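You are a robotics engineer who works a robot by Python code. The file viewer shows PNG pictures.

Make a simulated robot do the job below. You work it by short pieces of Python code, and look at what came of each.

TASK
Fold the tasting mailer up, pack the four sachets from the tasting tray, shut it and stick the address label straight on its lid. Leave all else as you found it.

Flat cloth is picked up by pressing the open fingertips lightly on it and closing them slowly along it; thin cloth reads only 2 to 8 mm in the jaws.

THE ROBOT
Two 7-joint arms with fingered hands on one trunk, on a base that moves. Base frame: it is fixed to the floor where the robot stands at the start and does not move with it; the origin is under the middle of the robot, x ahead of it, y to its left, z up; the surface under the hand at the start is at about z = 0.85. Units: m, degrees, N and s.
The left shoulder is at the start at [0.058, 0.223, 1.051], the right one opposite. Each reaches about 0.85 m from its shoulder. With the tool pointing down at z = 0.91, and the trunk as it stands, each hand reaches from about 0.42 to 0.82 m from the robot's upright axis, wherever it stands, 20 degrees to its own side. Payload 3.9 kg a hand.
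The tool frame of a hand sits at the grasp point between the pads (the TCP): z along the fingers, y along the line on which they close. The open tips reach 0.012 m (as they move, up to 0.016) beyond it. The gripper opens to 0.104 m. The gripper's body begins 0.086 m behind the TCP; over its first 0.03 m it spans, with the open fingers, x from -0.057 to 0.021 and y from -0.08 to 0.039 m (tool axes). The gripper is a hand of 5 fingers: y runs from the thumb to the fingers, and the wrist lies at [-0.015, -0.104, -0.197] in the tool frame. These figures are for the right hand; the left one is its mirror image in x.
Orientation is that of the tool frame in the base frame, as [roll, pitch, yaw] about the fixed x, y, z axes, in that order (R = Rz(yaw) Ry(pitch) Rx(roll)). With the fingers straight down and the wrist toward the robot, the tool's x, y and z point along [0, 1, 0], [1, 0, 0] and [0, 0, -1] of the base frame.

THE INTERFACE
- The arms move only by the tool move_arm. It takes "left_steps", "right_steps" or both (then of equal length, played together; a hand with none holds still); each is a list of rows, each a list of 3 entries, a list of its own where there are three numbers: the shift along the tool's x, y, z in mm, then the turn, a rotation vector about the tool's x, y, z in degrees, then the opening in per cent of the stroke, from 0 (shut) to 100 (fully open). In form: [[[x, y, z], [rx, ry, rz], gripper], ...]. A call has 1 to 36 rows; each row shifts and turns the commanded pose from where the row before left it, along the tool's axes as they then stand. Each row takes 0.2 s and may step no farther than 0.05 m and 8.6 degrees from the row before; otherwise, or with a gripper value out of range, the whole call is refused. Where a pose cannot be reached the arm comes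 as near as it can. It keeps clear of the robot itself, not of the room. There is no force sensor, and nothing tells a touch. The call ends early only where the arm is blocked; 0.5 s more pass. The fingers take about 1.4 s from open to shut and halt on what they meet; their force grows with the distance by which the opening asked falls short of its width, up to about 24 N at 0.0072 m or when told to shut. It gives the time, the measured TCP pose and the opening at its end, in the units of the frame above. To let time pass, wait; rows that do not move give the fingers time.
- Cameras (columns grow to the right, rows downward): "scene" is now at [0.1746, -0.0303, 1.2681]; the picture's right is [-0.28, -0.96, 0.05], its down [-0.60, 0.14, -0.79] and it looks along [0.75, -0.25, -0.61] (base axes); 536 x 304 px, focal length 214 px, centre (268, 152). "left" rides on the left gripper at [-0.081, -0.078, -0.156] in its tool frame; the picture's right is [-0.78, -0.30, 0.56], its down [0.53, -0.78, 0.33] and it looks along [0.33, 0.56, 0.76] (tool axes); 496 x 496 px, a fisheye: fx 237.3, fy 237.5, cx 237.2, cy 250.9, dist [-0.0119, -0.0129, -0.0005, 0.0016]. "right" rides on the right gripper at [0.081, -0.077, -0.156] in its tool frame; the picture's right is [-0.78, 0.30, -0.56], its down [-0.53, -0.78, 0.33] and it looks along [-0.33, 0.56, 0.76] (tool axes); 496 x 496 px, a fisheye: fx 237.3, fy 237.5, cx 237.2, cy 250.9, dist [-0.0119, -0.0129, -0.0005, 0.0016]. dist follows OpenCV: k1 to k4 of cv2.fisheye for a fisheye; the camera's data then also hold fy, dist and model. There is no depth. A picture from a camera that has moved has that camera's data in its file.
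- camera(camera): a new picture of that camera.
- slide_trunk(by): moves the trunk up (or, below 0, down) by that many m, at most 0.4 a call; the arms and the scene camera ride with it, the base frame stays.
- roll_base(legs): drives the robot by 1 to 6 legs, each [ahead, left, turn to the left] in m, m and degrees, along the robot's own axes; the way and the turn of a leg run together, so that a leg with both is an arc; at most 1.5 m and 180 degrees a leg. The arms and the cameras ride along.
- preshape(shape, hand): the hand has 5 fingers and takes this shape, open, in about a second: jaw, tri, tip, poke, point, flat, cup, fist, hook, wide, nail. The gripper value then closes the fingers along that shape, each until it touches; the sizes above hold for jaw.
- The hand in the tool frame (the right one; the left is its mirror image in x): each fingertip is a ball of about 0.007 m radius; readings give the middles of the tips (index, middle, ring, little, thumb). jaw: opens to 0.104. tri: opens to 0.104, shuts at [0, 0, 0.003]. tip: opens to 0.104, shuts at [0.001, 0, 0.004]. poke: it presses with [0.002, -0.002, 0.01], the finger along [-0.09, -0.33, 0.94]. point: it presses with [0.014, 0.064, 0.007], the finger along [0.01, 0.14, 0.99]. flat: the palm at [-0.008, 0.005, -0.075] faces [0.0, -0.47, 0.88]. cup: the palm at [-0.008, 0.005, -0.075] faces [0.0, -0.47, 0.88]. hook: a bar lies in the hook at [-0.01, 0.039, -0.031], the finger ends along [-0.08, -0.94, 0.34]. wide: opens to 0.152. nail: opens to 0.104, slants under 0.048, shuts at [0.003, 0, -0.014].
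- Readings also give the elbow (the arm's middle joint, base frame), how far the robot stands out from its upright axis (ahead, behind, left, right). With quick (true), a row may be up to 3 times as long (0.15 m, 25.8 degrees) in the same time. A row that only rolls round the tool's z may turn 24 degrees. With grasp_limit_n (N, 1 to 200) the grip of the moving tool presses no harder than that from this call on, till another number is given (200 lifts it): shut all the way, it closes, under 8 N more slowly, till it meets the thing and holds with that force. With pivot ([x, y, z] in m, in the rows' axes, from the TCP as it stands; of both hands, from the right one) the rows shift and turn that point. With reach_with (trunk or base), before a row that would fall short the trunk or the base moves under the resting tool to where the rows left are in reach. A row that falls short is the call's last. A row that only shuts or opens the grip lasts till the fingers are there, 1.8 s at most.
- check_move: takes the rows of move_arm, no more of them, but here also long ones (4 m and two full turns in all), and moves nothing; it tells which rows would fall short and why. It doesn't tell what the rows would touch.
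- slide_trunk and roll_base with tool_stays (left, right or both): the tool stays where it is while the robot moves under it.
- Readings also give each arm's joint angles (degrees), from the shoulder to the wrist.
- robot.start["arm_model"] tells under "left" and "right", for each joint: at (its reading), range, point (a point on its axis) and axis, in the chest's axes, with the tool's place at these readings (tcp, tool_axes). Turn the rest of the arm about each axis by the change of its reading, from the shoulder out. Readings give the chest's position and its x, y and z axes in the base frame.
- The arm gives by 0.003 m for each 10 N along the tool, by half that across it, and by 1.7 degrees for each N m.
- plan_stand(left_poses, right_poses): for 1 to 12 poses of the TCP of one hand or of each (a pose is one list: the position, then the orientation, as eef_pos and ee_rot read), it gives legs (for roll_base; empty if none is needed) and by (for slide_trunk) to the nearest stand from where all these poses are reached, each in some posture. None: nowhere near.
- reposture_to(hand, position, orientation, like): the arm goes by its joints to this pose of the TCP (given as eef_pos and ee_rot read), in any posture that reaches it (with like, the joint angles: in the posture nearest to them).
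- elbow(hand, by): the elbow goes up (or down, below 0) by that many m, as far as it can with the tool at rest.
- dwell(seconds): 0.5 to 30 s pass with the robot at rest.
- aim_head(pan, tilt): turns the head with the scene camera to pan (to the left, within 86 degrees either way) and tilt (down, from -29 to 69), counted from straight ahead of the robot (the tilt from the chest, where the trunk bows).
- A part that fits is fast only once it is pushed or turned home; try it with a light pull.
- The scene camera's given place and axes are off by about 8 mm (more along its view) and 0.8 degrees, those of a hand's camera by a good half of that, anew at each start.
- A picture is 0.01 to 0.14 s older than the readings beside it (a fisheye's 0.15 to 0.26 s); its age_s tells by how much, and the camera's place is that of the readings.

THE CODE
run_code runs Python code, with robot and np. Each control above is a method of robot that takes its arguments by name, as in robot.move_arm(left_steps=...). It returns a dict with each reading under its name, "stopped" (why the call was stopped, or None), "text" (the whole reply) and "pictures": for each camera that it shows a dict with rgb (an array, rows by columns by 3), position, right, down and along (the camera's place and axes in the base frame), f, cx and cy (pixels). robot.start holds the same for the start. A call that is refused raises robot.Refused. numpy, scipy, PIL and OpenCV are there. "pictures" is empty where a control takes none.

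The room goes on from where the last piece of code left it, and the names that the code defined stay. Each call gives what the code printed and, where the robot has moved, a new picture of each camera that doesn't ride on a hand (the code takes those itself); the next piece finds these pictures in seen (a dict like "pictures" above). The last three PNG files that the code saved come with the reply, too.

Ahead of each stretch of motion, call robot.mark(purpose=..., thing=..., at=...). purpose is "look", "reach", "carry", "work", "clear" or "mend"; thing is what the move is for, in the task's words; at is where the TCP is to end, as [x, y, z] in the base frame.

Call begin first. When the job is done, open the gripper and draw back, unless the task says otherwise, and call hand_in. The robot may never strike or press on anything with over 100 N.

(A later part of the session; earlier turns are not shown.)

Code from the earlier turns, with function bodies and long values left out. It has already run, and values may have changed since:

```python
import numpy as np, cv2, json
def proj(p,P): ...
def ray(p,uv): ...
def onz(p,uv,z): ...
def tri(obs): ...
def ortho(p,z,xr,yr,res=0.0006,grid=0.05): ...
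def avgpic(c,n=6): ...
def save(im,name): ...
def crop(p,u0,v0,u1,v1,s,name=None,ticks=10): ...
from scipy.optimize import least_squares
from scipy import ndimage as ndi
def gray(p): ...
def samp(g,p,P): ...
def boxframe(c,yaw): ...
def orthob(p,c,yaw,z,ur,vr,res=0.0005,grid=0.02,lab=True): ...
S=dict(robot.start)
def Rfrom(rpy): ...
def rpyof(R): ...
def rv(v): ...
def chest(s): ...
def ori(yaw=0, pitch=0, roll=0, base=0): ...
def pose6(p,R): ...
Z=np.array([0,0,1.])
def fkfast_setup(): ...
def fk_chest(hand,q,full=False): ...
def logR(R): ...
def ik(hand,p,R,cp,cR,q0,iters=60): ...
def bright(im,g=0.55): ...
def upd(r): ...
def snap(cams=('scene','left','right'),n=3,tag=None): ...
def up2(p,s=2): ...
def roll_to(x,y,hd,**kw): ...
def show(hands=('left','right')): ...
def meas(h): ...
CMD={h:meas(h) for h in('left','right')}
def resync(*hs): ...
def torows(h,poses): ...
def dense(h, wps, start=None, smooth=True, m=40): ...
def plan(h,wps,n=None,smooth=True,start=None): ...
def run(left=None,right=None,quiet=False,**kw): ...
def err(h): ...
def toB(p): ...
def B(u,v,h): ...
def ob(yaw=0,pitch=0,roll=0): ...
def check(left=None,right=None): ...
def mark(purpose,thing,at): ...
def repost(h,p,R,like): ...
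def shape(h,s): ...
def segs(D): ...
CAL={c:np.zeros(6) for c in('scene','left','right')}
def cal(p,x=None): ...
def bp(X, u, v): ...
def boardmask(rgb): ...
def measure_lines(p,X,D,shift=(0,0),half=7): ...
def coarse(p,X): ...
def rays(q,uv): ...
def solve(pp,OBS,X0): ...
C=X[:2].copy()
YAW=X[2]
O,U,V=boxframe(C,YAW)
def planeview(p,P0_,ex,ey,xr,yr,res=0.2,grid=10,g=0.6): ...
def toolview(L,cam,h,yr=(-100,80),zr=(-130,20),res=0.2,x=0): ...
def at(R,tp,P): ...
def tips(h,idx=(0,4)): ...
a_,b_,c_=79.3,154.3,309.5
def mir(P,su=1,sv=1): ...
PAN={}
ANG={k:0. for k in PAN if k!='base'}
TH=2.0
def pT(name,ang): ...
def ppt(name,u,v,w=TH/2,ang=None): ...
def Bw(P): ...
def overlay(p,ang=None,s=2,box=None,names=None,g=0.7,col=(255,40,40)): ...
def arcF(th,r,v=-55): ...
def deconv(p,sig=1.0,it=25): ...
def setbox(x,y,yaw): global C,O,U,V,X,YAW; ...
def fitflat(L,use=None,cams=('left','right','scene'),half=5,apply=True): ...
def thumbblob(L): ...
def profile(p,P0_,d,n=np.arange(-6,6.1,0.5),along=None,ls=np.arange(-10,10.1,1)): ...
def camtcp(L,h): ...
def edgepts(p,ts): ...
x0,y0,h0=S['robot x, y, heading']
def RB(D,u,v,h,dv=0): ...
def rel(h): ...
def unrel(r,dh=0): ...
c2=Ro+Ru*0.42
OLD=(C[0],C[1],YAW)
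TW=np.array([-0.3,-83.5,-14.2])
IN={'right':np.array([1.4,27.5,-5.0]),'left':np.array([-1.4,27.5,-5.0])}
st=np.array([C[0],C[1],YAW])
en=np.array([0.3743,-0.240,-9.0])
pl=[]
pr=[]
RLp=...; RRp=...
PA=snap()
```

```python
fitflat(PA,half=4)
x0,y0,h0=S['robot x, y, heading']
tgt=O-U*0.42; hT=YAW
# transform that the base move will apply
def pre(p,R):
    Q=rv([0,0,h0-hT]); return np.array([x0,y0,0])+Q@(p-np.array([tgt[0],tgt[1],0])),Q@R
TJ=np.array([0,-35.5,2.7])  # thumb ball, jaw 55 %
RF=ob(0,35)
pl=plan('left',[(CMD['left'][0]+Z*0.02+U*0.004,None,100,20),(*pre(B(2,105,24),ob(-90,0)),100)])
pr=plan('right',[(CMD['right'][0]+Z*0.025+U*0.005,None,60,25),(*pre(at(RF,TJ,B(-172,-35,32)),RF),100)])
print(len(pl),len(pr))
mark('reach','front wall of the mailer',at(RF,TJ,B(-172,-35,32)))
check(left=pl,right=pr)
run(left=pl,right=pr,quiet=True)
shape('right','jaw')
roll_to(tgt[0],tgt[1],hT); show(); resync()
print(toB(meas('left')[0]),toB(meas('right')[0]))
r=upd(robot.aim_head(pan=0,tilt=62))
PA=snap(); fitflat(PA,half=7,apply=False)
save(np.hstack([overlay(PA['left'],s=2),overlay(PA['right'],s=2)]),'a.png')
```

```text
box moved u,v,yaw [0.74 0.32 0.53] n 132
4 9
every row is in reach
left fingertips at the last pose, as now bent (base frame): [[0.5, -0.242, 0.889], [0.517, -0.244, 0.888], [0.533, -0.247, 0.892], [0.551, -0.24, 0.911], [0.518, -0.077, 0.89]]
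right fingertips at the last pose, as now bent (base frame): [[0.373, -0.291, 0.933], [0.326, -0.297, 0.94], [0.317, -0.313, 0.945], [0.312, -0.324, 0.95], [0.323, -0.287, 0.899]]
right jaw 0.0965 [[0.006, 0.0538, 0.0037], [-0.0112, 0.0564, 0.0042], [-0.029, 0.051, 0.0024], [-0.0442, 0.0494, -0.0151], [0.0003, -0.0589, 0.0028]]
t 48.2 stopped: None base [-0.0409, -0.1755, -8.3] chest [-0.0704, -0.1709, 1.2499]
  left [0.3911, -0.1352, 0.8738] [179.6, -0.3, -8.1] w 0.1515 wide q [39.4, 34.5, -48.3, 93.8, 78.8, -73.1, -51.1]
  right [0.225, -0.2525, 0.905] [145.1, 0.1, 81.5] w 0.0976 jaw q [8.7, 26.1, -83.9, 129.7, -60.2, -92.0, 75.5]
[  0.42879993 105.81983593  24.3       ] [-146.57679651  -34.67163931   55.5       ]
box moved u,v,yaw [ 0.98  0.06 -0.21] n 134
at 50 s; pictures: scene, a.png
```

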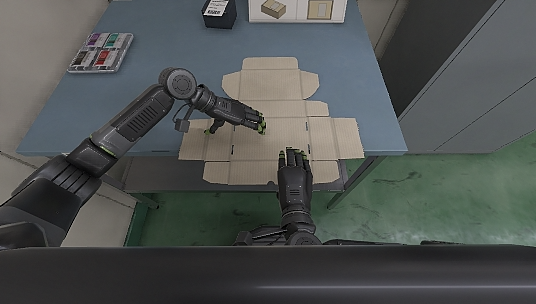

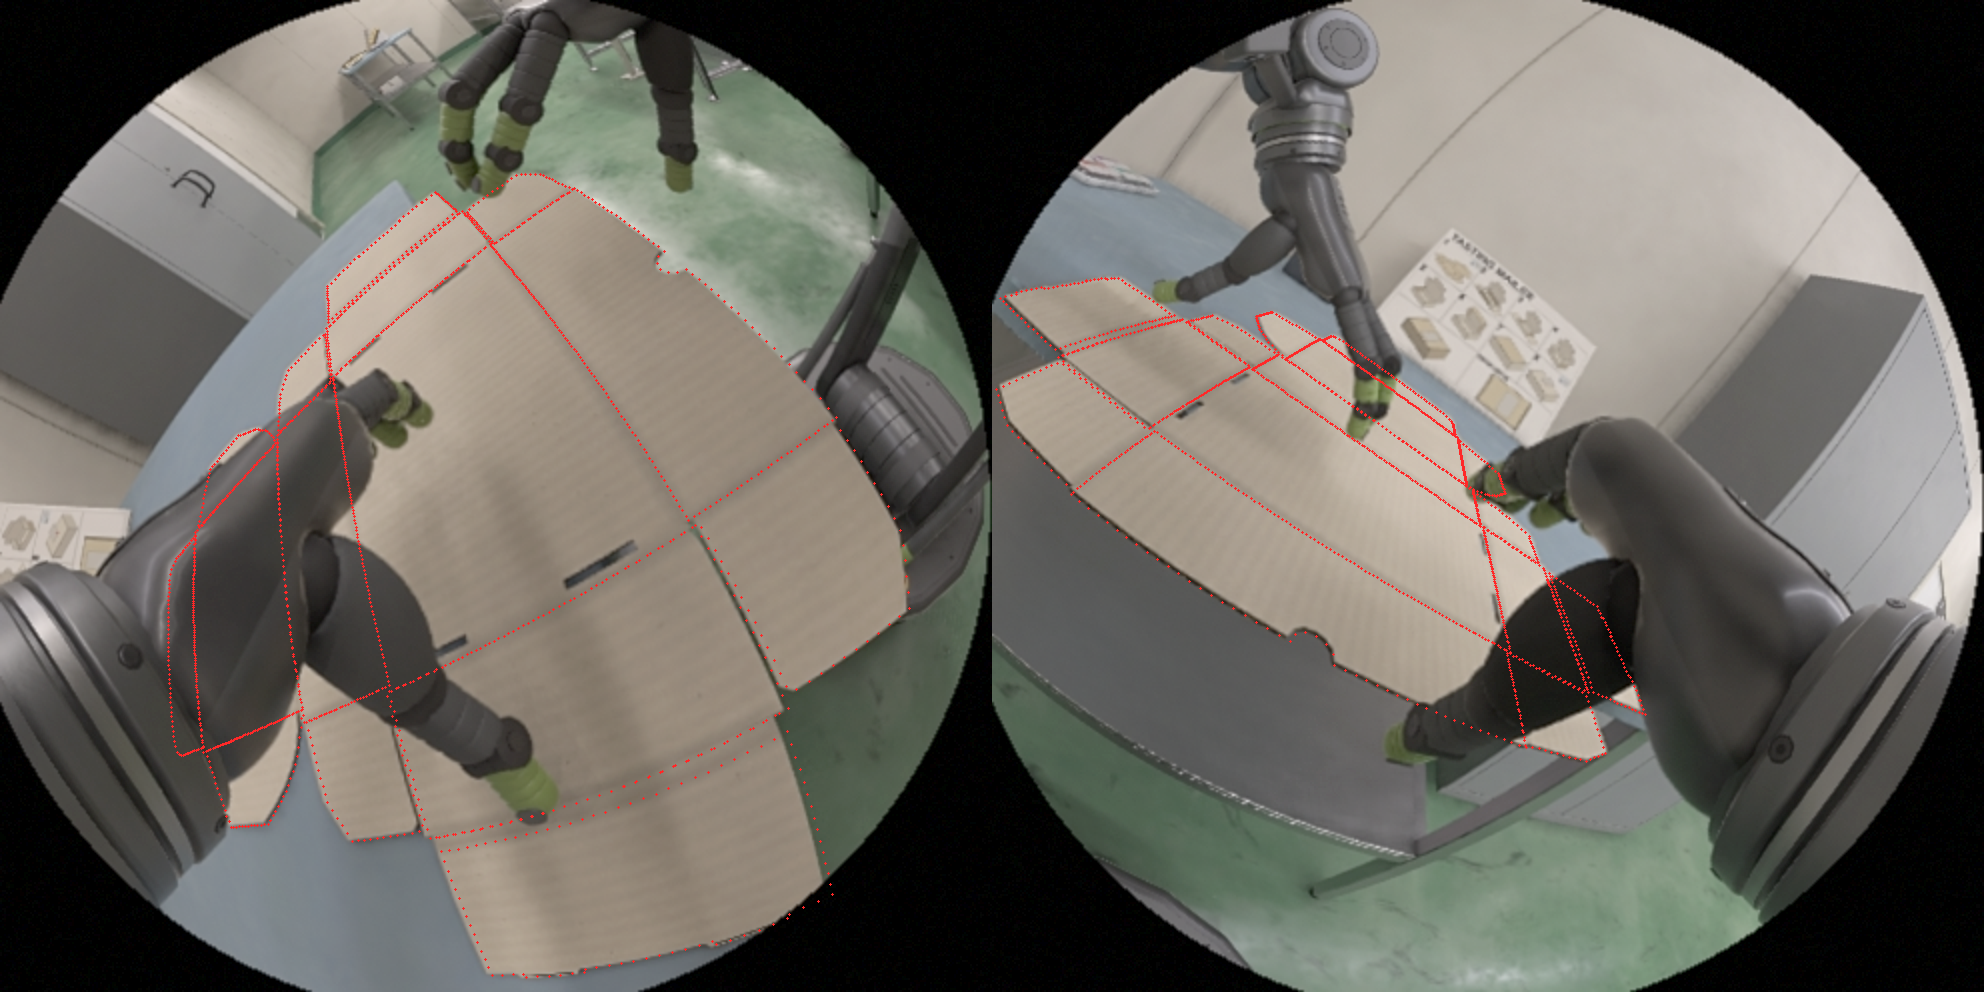

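```python
fitflat(PA,half=4)
def wallF(th,r,off,v): 
    t=np.radians(th); return B(-a_-r*np.cos(t)-off*np.sin(t),v,1+r*np.sin(t)-off*np.cos(t))
pl=plan('left',[(B(2,105,3),ob(-90,0),100,14),(B(2,105,-8),ob(-90,0),100,6)],smooth=False)
RF=ob(0,35)
pr=plan('right',[(at(RF,TJ,B(-170,-35,-6)),RF,60,14),(at(RF,TJ,B(-158,-35,-16)),RF,55,14),(at(RF,TJ,B(-146,-35,-14)),RF,55,12)])
for th in(6,18,30,42,54,66,78,89,98,105):
    pt=np.interp(th,[0,30,100],[35,33,5]); R_=ob(0,pt); r_=np.interp(th,[0,30,60],[65,62,58])
    pr.append((at(R_,TJ,wallF(th,r_,10,-35)),R_,55))
mark('work','front wall of the mailer',pr[-1][0])
check(left=pl,right=pr)
run(left=pl,right=pr); tips('right')
PA=snap(); ANG['F']=105
nm=['base','F','Fel','Fer']
save(np.hstack([overlay(PA['left'],s=2,names=nm),overlay(PA['right'],s=2,names=nm)]),'a.png')
```

```text
box moved u,v,yaw [ 0.98  0.06 -0.21] n 134
every row is in reach
left fingertips at the last pose, as now bent (base frame): [[0.375, -0.216, 0.856], [0.391, -0.22, 0.855], [0.408, -0.223, 0.858], [0.426, -0.218, 0.877], [0.406, -0.053, 0.857]]
right fingertips at the last pose, as now bent (base frame): [[0.388, -0.271, 0.915], [0.39, -0.289, 0.915], [0.387, -0.306, 0.919], [0.382, -0.32, 0.938], [0.276, -0.26, 0.907]]
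left: t=53.7 box [  3.9 104.3  -3.5] err(uvz) [ 1.9 -0.7  4.5] rot [-1.  -0.1  0.3] w 0.1514 q [38, 33, -49, 89, 79, -71, -56]
right: t=53.7 box [-38.8 -35.7  64.2] err(uvz) [ 0.  -0.7 -1.2] rot [ 0.3 -0.1  0.3] w 0.0563 q [25, 17, -55, 123, -4, -99, 56]
    right idx tool [ 5.6 34.9  4.1] box [ -3.7 -29.9  63.2]
    right thumb tool [  0.4 -35.6   3.5] box [-74.  -35.4  57.6]
at 54 s; pictures: scene, a.png
```

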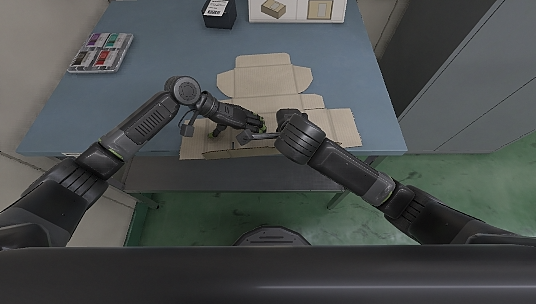

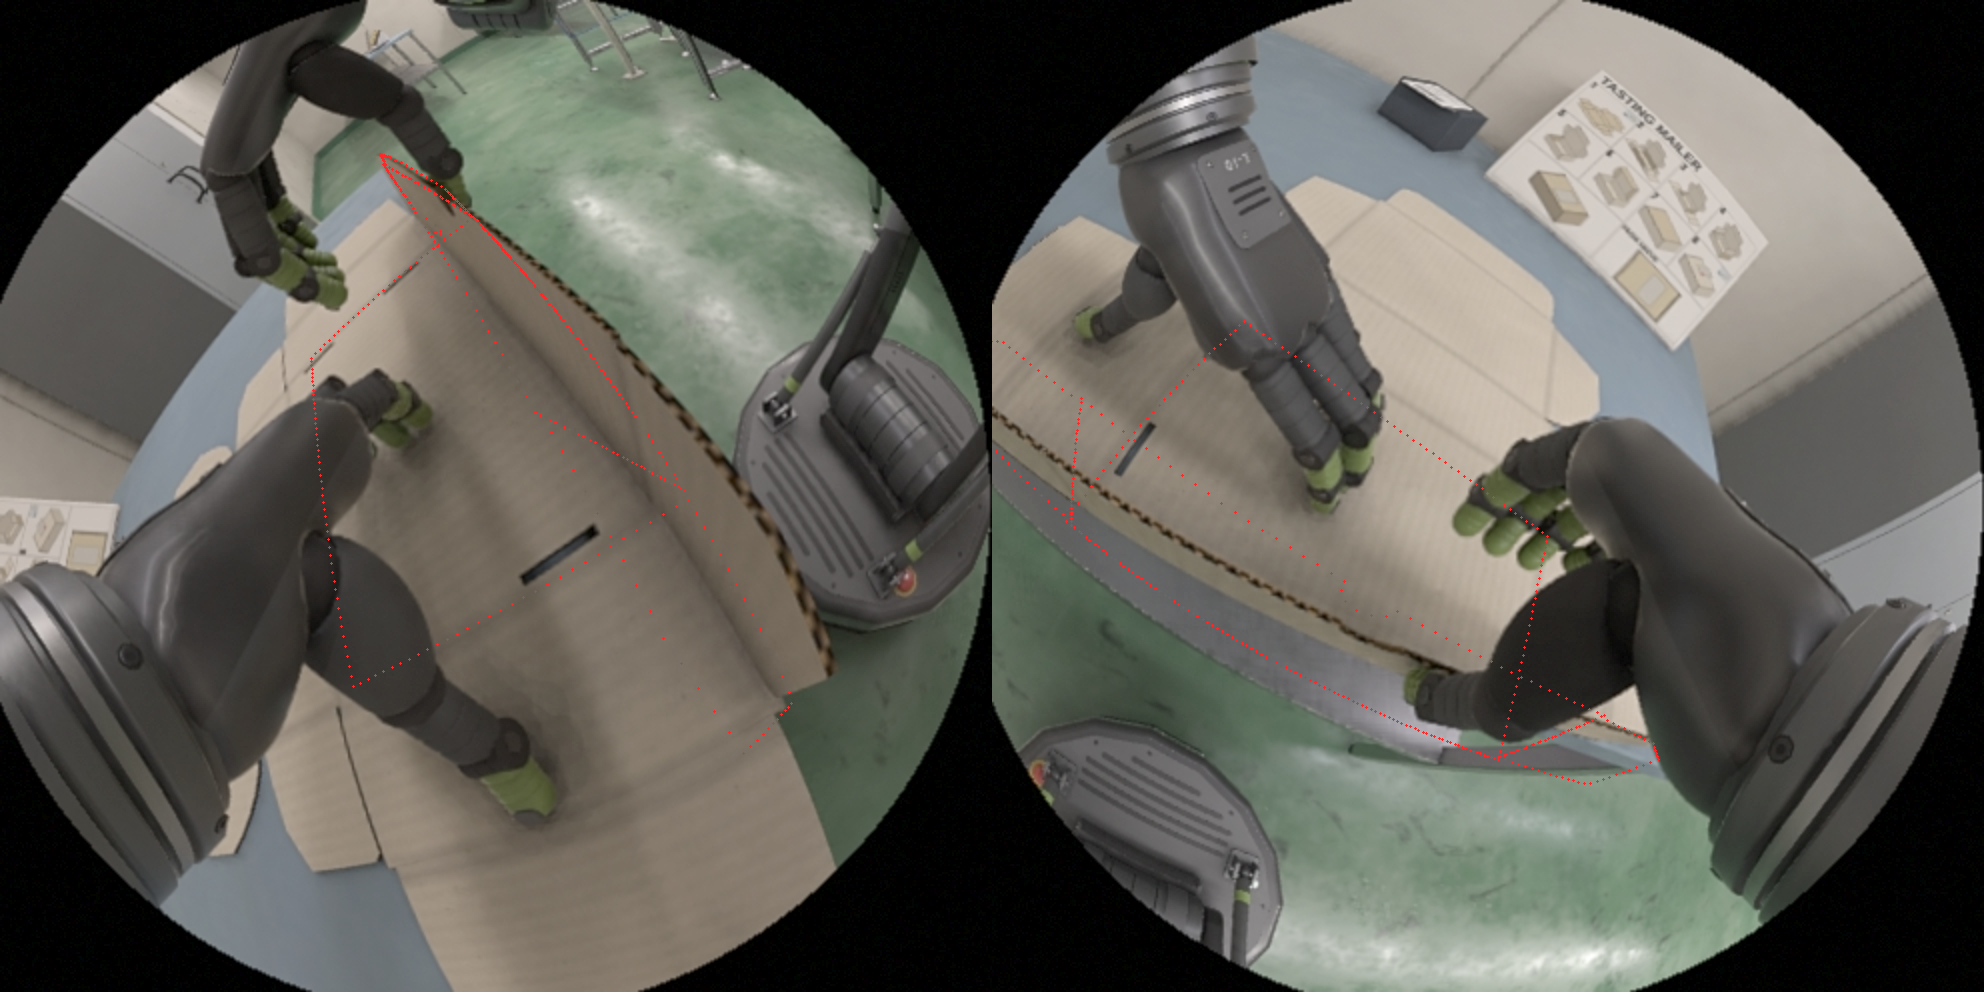

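```python
def fitpts(L,obs,free,pose=True,prior=None,apply=True,extra=None):
    # obs: (cam,panel,(u,v),pixel) points  or (cam,panel,((u,v),(u,v)),pixel) point on an edge
    Q={c:cal(L[c]) for c in set(o[0] for o in obs)}
    def f(x):
        ang=dict(ANG); ang.update(zip(free,x[3:])); res=[]
        d=x[:3] if pose else np.zeros(3); Rz=rv([0,0,d[2]])
        for c,nm,pt,px in obs:
            if np.ndim(pt)==1:
                P=Rz@ppt(nm,pt[0],pt[1],pt[2] if len(pt)>2 else TH/2,ang=ang)+[d[0],d[1],0]; res+=list(proj(Q[c],Bw(P))-px)
            else:
                A_,B_=[Bw(Rz@ppt(nm,*e,ang=ang)+[d[0],d[1],0]) for e in pt]; n=np.cross(A_-Q[c]['position'],B_-Q[c]['position']); n/=np.linalg.norm(n)
                res.append(Q[c]['f']*(n@ray(Q[c],px)))
        return np.r_[res,x[:3]*(0.01 if pose else 1),(x[3:]-[ANG[k] for k in free])*0.003]
    s=least_squares(f,np.r_[0,0,0,[ANG[k] for k in free]],loss='soft_l1')
    print('moved',np.round(s.x[:3],1),dict(zip(free,np.round(s.x[3:],1).tolist())),'res',np.round(s.fun[:-3-len(free)],1).tolist())
    if apply:
        ANG.update(zip(free,s.x[3:]))
        if pose: c=O+(U*s.x[0]+V*s.x[1])/1000; setbox(c[0],c[1],YAW+s.x[2])
OLD=(C[0],C[1],YAW)
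h2=lambda x,y,o=0:((x-o)/2-0.25,y/2-0.25)
obs=[('left','base',(-58,117.2,2),h2(596,531)),('left','base',(-26,117.2,2),h2(522,580)),('right','base',(-58,117.2,2),h2(1118,473,992)),('right','base',(-26,117.2,2),h2(1152,426,992)),
('left','Ol',(80.5,200.6),h2(386,868)),('left','Ol',(-80.5,200.6),h2(786,706)),
('left','F',((-b_,0),(-b_,100)),h2(690,420)),('left','F',((-b_,0),(-b_,100)),h2(550,272)),('right','F',((-b_,0),(-b_,100)),h2(1200,556,992)),('right','F',((-b_,0),(-b_,100)),h2(1350,636,992))]
fitpts(PA,obs,['F'])
fitflat(PA,use=lambda ax,k,sg: not(k=='a' and sg<0) and k!='e',half=4)
print(toB(meas('left')[0]),toB(meas('right')[0]),YAW); tips('right'); tips('left',(0,1,4))
save(np.hstack([overlay(PA['left'],s=2),overlay(PA['right'],s=2)]),'a.png')
```

```text
moved [18.   2.4  3.4] {'F': 79.0} res [0.1, -0.7, -0.1, 0.1, -0.8, 1.2, 0.0, 0.2, 0.8, -0.5, -1.4, 3.5, 1.3, -1.1, -0.0, -0.6]
box moved u,v,yaw [3.14 0.76 0.58] n 51
[ -9.99229358 101.85299495  -3.5       ] [-62.46551085 -34.76227312  64.2       ] -4.660541711703269
    right idx tool [ 5.6 34.9  4.1] box [-27.  -31.5  63.2]
    right thumb tool [  0.4 -35.6   3.5] box [-97.5 -32.   57.6]
    left idx tool [ -5.5  82.  -14.9] box [-20.8  20.7  12.8]
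    left mid tool [  9.9  82.5 -13.1] box [-5.5 19.1 11.1]
    left thumb tool [  1.  -83.8 -15.7] box [ -3.5 185.7  10.7]
at 54 s; pictures: a.png
```

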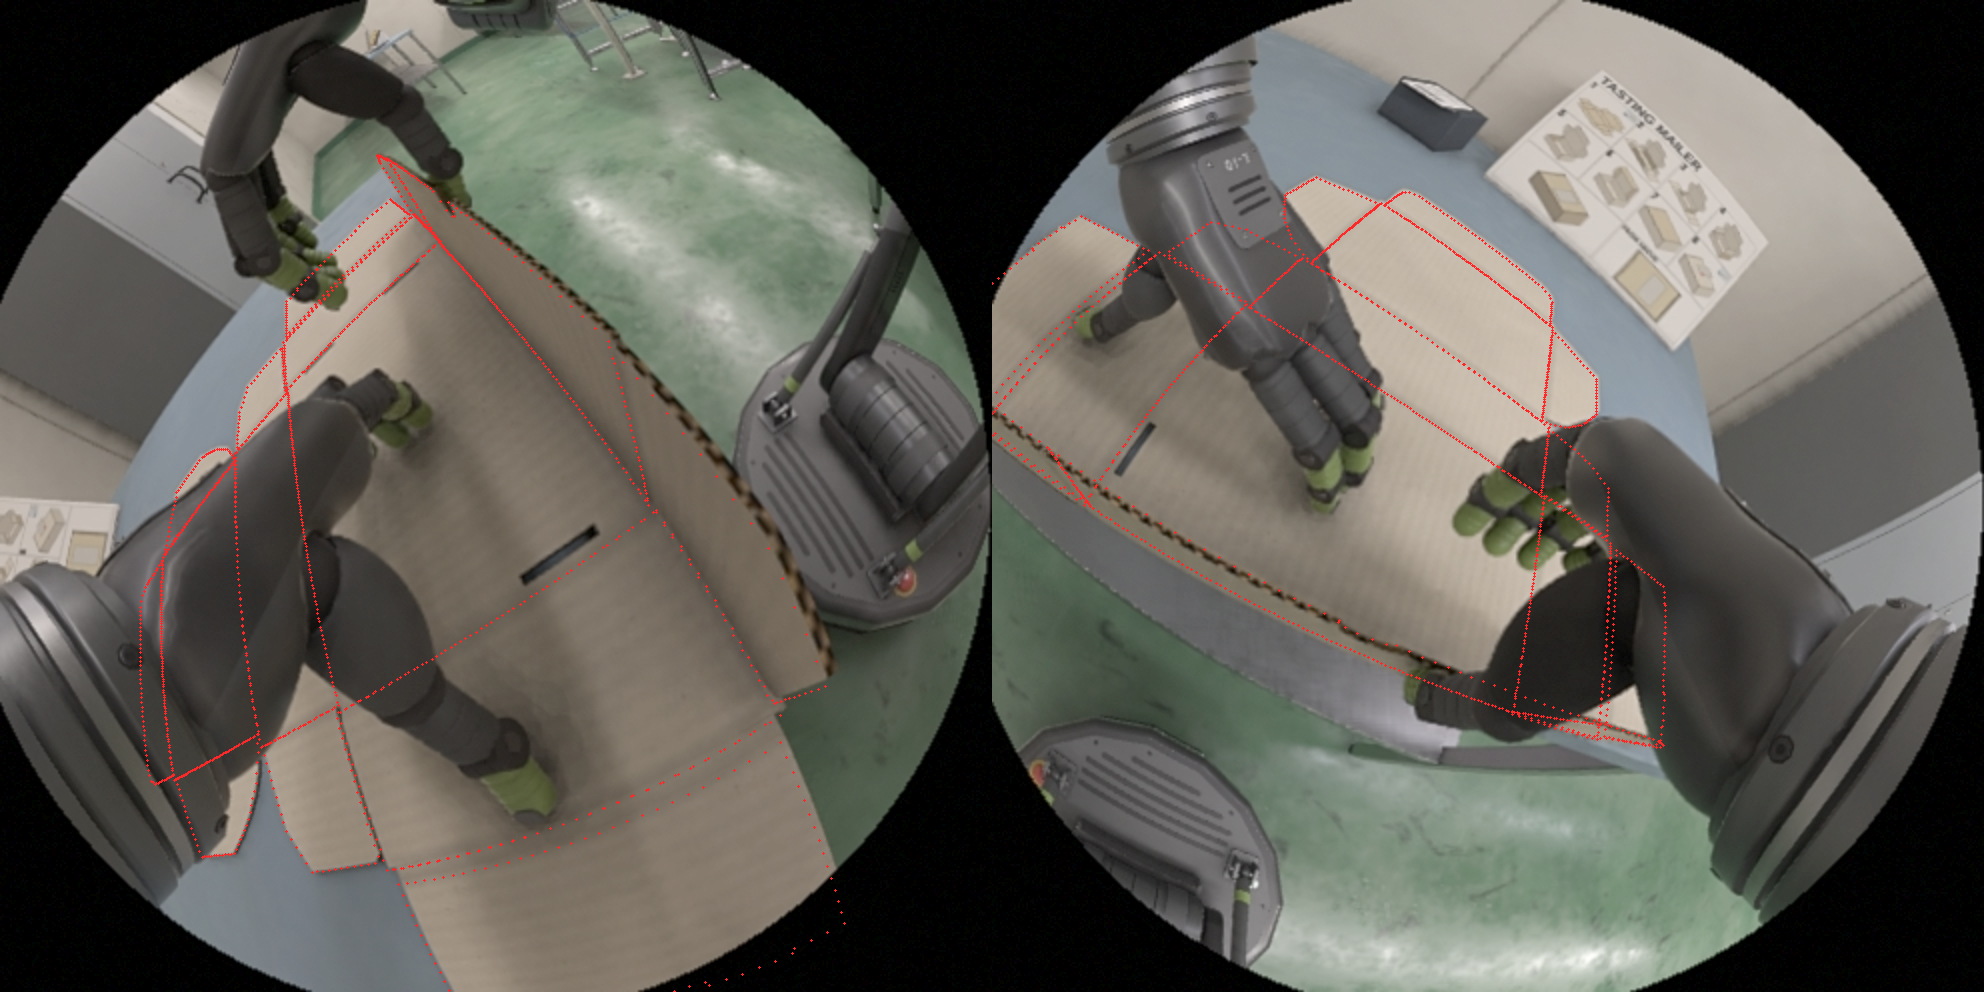

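```python
pL,RL=CMD['left']
pl=[(pL-Z*0.003,RL@rv([0.5,0,0]),100),(pL-Z*0.007,RL@rv([1,0,0]),100)]
print('pitch sign check', (RL@rv([1,0,0]))[2,1])
pr=[]
for th,r_ in((78,61),(79,65),(87,66),(96,66),(104,66),(112,66)):
    R_=ob(0,5); pr.append((at(R_,TJ,wallF(th,r_,9.5,-32)),R_,55))
mark('work','front wall of the mailer',pr[-1][0])
run(left=pl,right=pr); tips('right'); tips('left',(0,1,4))
PA=snap(); ANG['F']=112
fitflat(PA,use=lambda ax,k,sg: not(k=='a' and sg<0) and k!='e',half=7,apply=False)
save(np.hstack([overlay(PA['left'],s=2),overlay(PA['right'],s=2)]),'a.png')
```

```text
pitch sign check -0.01745240643728351
left: t=55.5 box [-10.4 100.9  -4.7] err(uvz) [ 1.5 -1.8 10.3] rot [-1.9 -0.6 -0. ] w 0.1522 q [38, 33, -49, 89, 78, -70, -56]
right: t=55.5 box [-29.2 -30.7  71.3] err(uvz) [-0.9  1.3 -0.2] rot [ 0.  -0.1  0.1] w 0.0567 q [30, 17, -53, 118, 2, -95, 52]
    right idx tool [ 5.6 34.9  4.1] box [  5.9 -25.1  70.3]
    right thumb tool [ -0.6 -38.2   3.4] box [-66.9 -31.4  64.5]
    left idx tool [ -5.5  82.  -14.9] box [-21.9  19.8  11.4]
    left mid tool [ 11.8  83.3 -12.8] box [-4.7 17.2  9.5]
    left thumb tool [  0.1 -83.4 -15.2] box [ -4.6 184.3   9.2]
box moved u,v,yaw [ 1.34 -1.43  1.06] n 58
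at 55 s; pictures: scene, a.png
```

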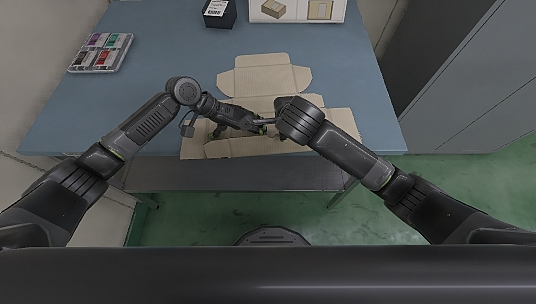

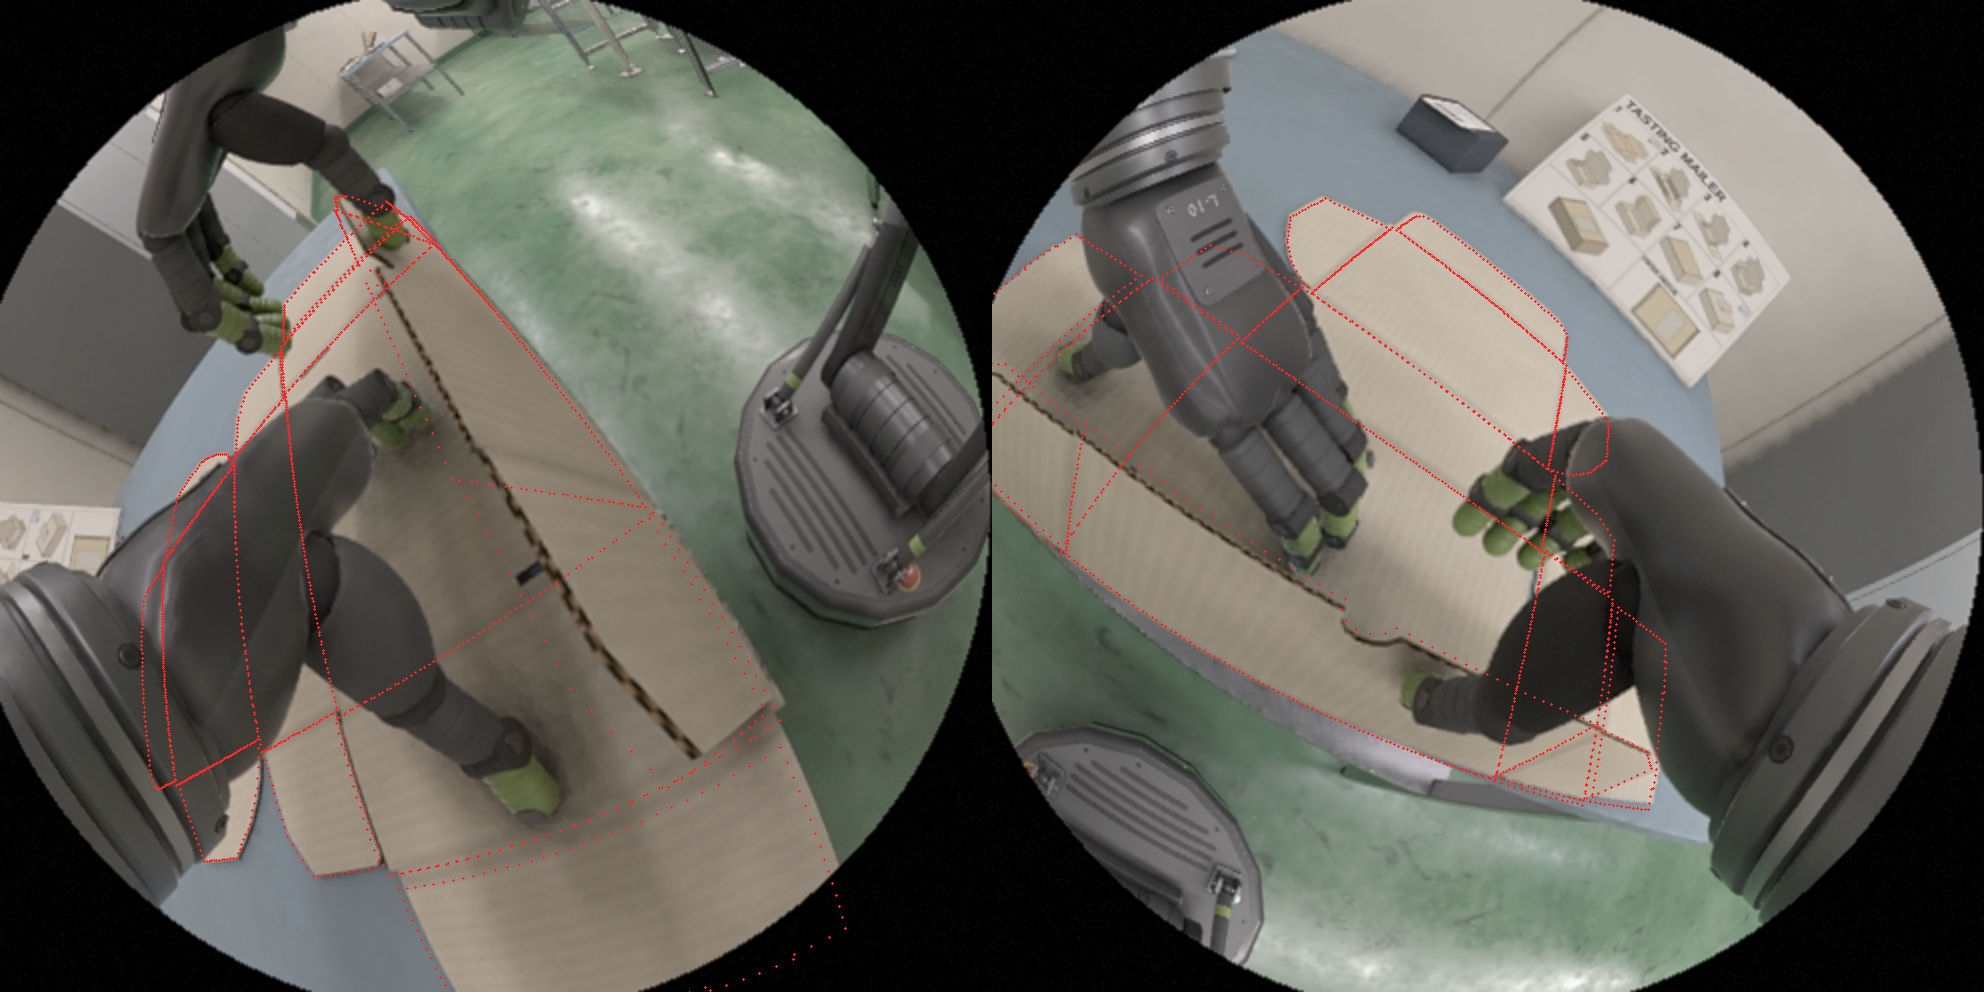

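```python
def edgeresp(L,name,ang,cams,edges=None,d=2.2):
    tot=0;cnt=0; poly=PAN[name][3]; R,t=pT(name,ang); par,hp,ax,_=PAN[name]
    pts=[];tan=[]
    for i in range(len(poly)):
        A_,B_=np.array(poly[i]),np.array(poly[(i+1)%len(poly)])
        hin=False
        for nm2 in [name]+[k for k in PAN if PAN[k][0]==name]:
            _,hp2,ax2,_=PAN[nm2]
            if hp2 is None: continue
            j=0 if ax2[1] else 1
            if abs(A_[j]-hp2[j])<0.5 and abs(B_[j]-hp2[j])<0.5: hin=True
        if hin: continue
        n=max(1,int(np.linalg.norm(A_-B_)/3)); s=(np.arange(n)+0.5)/n
        pts.append(A_+s[:,None]*(B_-A_)); tan.append(np.tile((B_-A_)/np.linalg.norm(B_-A_),(n,1)))
    pts=np.vstack(pts); tan=np.vstack(tan)
    P=np.c_[pts,np.full(len(pts),TH/2)]@R.T+t; T=np.c_[tan,np.zeros(len(tan))]@R.T
    for c in cams:
        p=L[c]
        if 'q' not in p or p.get('qv') is not CAL[c]:
            p['q']=cal(p); p['qv']=CAL[c]; p['g']=cv2.GaussianBlur(gray(p),(0,0),0.5); f=p['rgb'].astype(np.float32); p['w']=cv2.GaussianBlur(np.clip((f[...,0]-f[...,2])/(f.mean(2)+10)*8,0,1)*(f[...,0]>f[...,1]),(0,0),0.5)
        uv=proj(p['q'],Bw(P)); tt=proj(p['q'],Bw(P+T))-uv; tt/=np.linalg.norm(tt,axis=1)[:,None]+1e-9; nn=tt[:,::-1]*[1,-1]
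        dist=np.linalg.norm(Bw(P)-p['q']['position'],axis=1); dd=np.maximum(d if c!='scene' else 1.5,0.002*p['f']/dist)[:,None]
        sm=lambda im,x: ndi.map_coordinates(im,[x[:,1],x[:,0]],order=1,cval=0)
        g0,g1,g2=sm(p['g'],uv),sm(p['g'],uv+dd*nn),sm(p['g'],uv-dd*nn); w1,w2=sm(p['w'],uv+dd*nn),sm(p['w'],uv-dd*nn)
        r_=np.clip(np.minimum(g1,g2)-g0,0,30)/30*np.maximum(w1,w2)+0.6*np.abs(w1-w2)*(np.minimum(g1,g2)>45)*np.clip(np.abs(g1-g2)/30,0.3,1)
        tot+=r_.sum()*(0.4 if c=='scene' else 1); 
    return tot
def scan(L,name,lo,hi,cams=('left','right','scene'),also=(),apply=True,step=0.5):
    A=np.arange(lo,hi+0.01,step); out={}
    for c in cams:
        out[c]=np.array([sum(edgeresp(L,n,{**ANG,name:a},[c]) for n in (name,)+tuple(also)) for a in A])
    tot=ndi.gaussian_filter1d(sum(out.values()),1); best=A[tot.argmax()]
    print(name,'->',best,{c:(float(A[o.argmax()]),round(float(o.max()),1),round(float(np.median(o)),1)) for c,o in out.items()})
    if apply: ANG[name]=float(best)
FL=lambda ax,k,sg: not(k=='a' and sg<0) and k!='e'
fitflat(PA,use=FL,half=5)
scan(PA,'F',80,130,also=('Fel','Fer'))
pr=[]
for th,r_ in((100,64),(86,62),(72,60)):
    R_=ob(0,5); pr.append((at(R_,TJ,wallF(th,r_,9.5,-32)),R_,55))
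mark('work','front wall of the mailer',pr[-1][0])
run(right=pr); tips('right')
PA=snap(); fitflat(PA,use=FL,half=5); scan(PA,'F',60,120,also=('Fel','Fer'))
save(np.hstack([overlay(PA['left'],s=2),overlay(PA['right'],s=2)]),'a.png')
```

```text
box moved u,v,yaw [ 1.34 -1.43  1.06] n 58
F -> 106.0 {'left': (105.5, 87.3, 8.2), 'right': (81.0, 77.7, 13.3), 'scene': (108.5, 6.9, 2.6)}
right: t=57.4 box [-70.8 -31.5  59.5] err(uvz) [ 1.   0.5 -1.4] rot [ 0.1 -0.3 -0. ] w 0.0573 q [25, 20, -56, 124, -2, -96, 54]
    right idx tool [ 5.6 34.9  4.1] box [-35.6 -25.9  58.7]
    right thumb tool [  0.2 -36.9   3.2] box [-107.2  -31.3   52.9]
box moved u,v,yaw [-0.41  0.79 -0.24] n 64
F -> 71.0 {'left': (70.5, 112.0, 6.7), 'right': (71.0, 86.9, 9.1), 'scene': (71.0, 21.9, 4.1)}
at 57 s; pictures: scene, a.png
```

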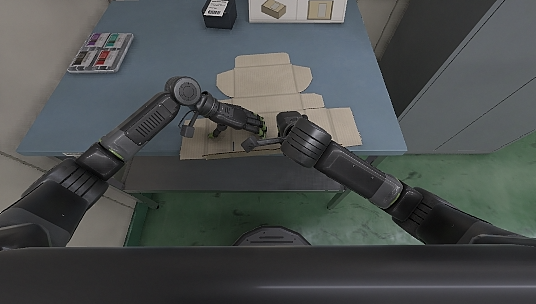

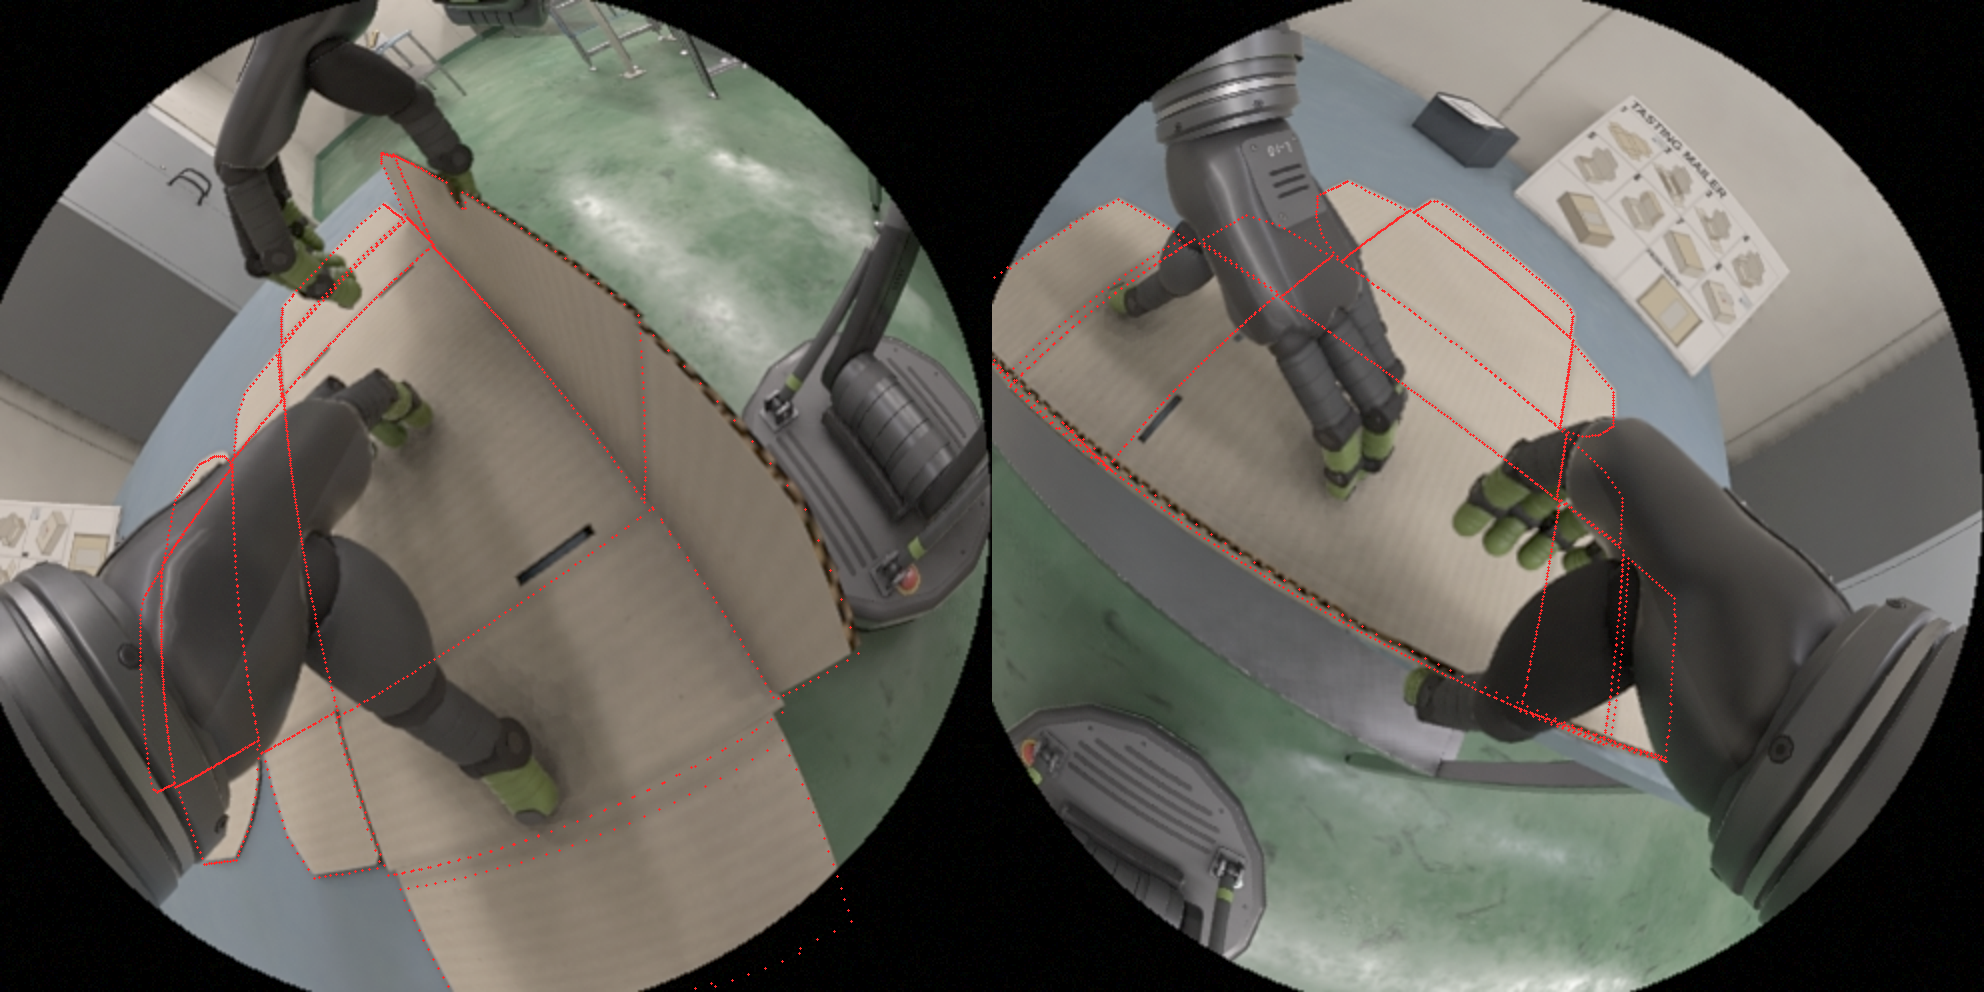

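```python
pr=[]
for th,r_,pt in((62,61,10),(52,62,17),(44,62,22)):
    R_=ob(0,pt); pr.append((at(R_,TJ,wallF(th,r_,9.5,-32)),R_,55))
mark('look','front wall of the mailer',pr[-1][0])
run(right=pr); tips('right')
PA=snap(); fitflat(PA,use=FL,half=5); scan(PA,'F',30,100,also=('Fel','Fer'))
save(np.hstack([overlay(PA['left'],s=2,names=['F']),overlay(PA['right'],s=2,names=['F'])]),'a.png')
```

```text
right: t=58.6 box [-96.5 -31.4  53.4] err(uvz) [2.1 0.6 0.4] rot [-0.1 -0.   0. ] w 0.0574 q [16, 26, -67, 129, -28, -85, 64]
    right idx tool [ 5.6 34.9  4.1] box [-62.6 -25.7  62.7]
    right thumb tool [  0.2 -36.9   3.2] box [-129.5  -31.2   36.6]
box moved u,v,yaw [-0.14 -0.01 -0.04] n 58
F -> 68.0 {'left': (67.5, 125.3, 6.8), 'right': (69.0, 69.4, 5.5), 'scene': (67.5, 29.7, 6.9)}
at 59 s; pictures: scene, a.png
```

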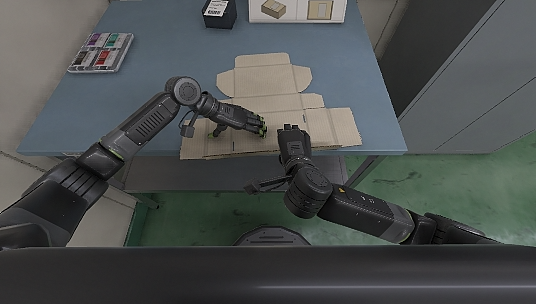

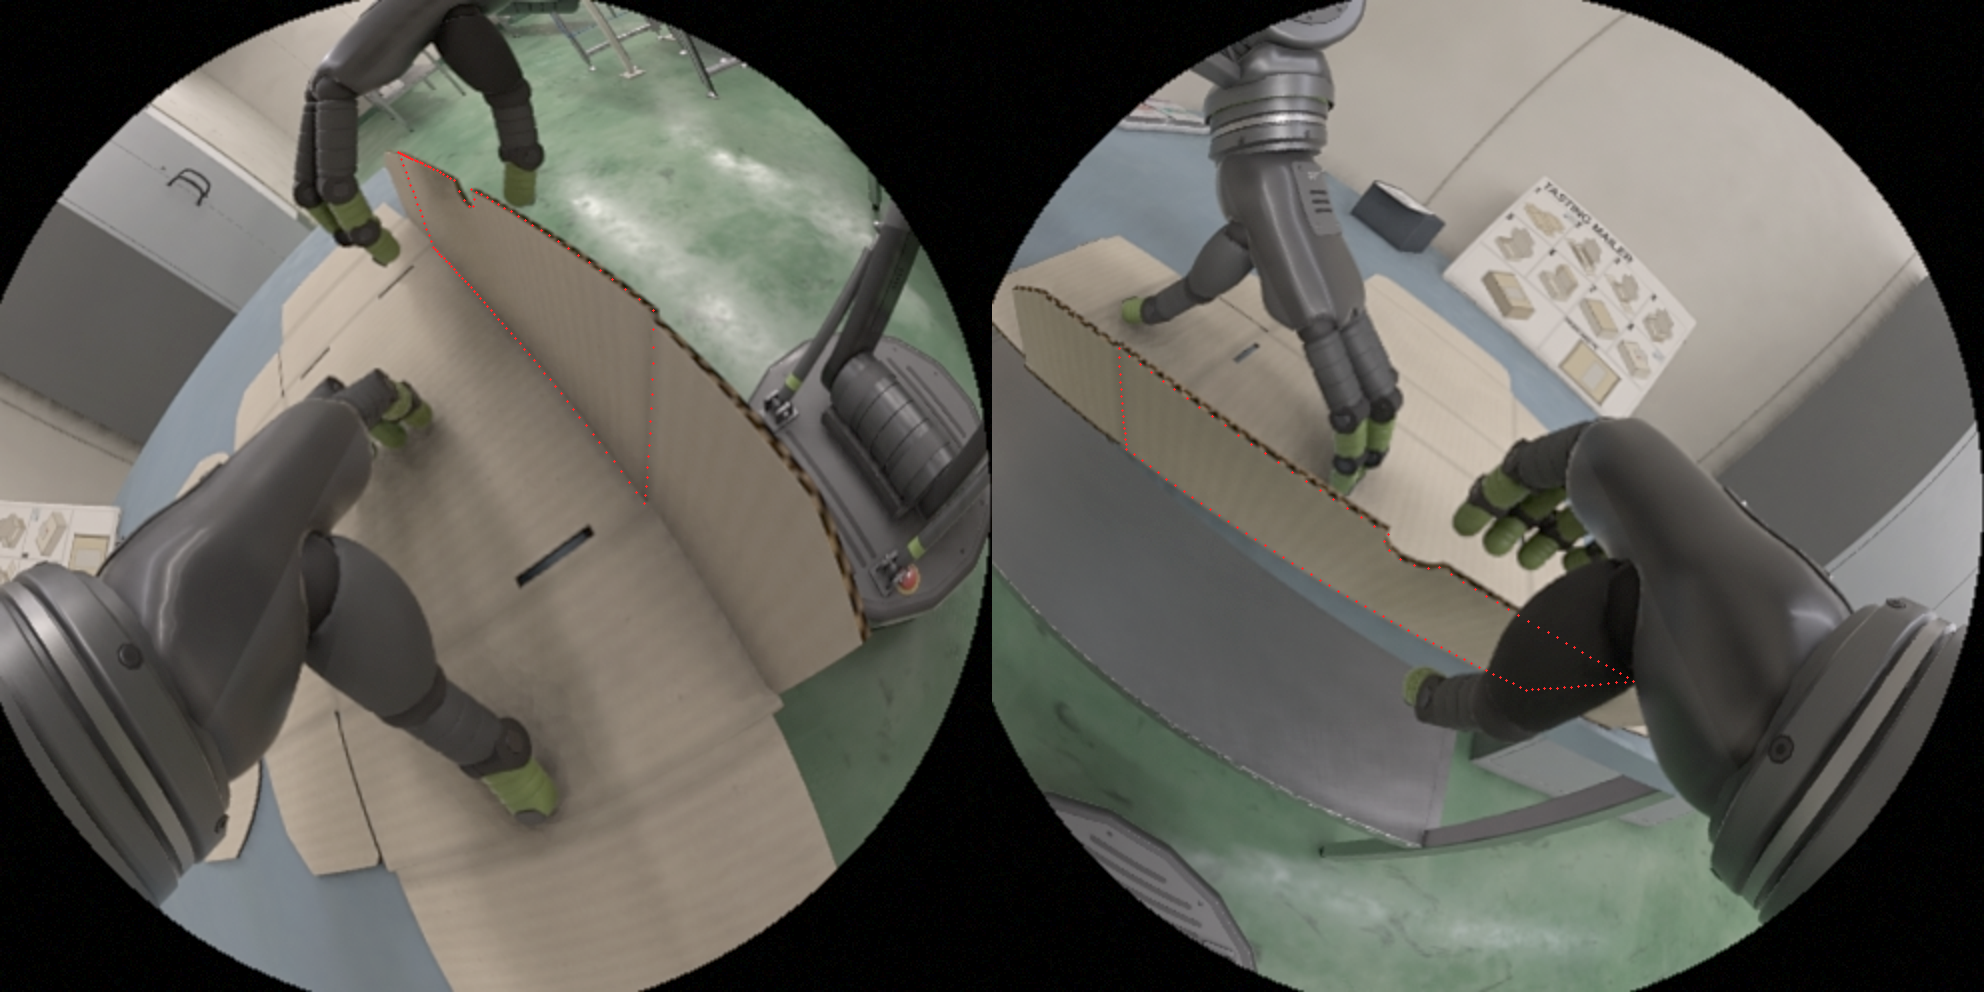

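```python
pL,RL=CMD['left']; print(toB(pL))
RL2=ob(-90,-1)
pl=[(pL+Z*0.009,RL,100),(pL+Z*0.018+U*0.005,RL,100),(B(14,103,2),RL2,100),(B(14,103,-7),RL2,100),(B(14,103,-14),RL2,100)]
pr=[]
for th,r_,pt in((48,62,20),(53,62,17),(58,63,14),(63,63,11),(68,64,8),(78,65,5),(90,66,5),(102,66,5),(114,66,5),(125,66,5),(133,66,5),(137,66,5)):
    R_=ob(0,pt); pr.append((at(R_,TJ,wallF(th,r_,9.5,-32)),R_,55))
mark('work','front wall of the mailer',pr[-1][0])
run(left=pl,right=pr); tips('right')
PA=snap(); fitflat(PA,use=FL,half=5); scan(PA,'F',110,150,also=('Fel','Fer'))
save(np.hstack([overlay(PA['left'],s=2,names=['F','base']),overlay(PA['right'],s=2,names=['F','base'])]),'a.png')
pr=[]
for th,r_,pt in((125,65,5),(110,63,5),(95,60,5),(82,57,5),(76,55,5)):
    R_=ob(0,pt); pr.append((at(R_,TJ,wallF(th,r_,9.5,-32)),R_,55))
run(right=pr)
PB=snap(); fitflat(PB,use=FL,half=5); scan(PB,'F',60,120,also=('Fel','Fer'))
save(np.hstack([overlay(PB['left'],s=2,names=['F','base']),overlay(PB['right'],s=2,names=['F','base'])]),'b.png')
```

```text
[-11.24791967 103.53407882 -15.        ]
left: t=61.4 box [ 15.5 102.2  -5.6] err(uvz) [ 1.5 -0.8  8.4] rot [-1.7 -0.4  0.1] w 0.1515 q [40, 31, -48, 85, 77, -69, -54]
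right: t=61.4 box [ -2.1 -32.2  58. ] err(uvz) [ 0.3 -0.2 -0.7] rot [-0.2 -0.1  0.3] w 0.0592 q [31, 16, -52, 112, 3, -89, 50]
    right idx tool [ 5.6 34.9  4.1] box [ 33.  -26.4  57. ]
    right thumb tool [ -0.1 -38.7   2.9] box [-40.4 -32.5  51.7]
box moved u,v,yaw [ 3.14 -2.59  1.  ] n 46
F -> 130.5 {'left': (130.0, 74.5, 8.4), 'right': (132.0, 56.4, 4.4), 'scene': (145.5, 7.4, 4.4)}
right: t=63.7 box [-64.2 -33.9  56.7] err(uvz) [ 2.5 -1.9 -1.2] rot [-0.2 -0.1 -0.2] w 0.0561 q [25, 20, -55, 123, -1, -94, 53]
box moved u,v,yaw [ 0.48  1.48 -0.23] n 62
F -> 86.0 {'left': (85.5, 130.1, 6.7), 'right': (87.0, 73.9, 7.0), 'scene': (60.5, 18.6, 3.2)}
at 64 s; pictures: scene, a.png, b.png
```

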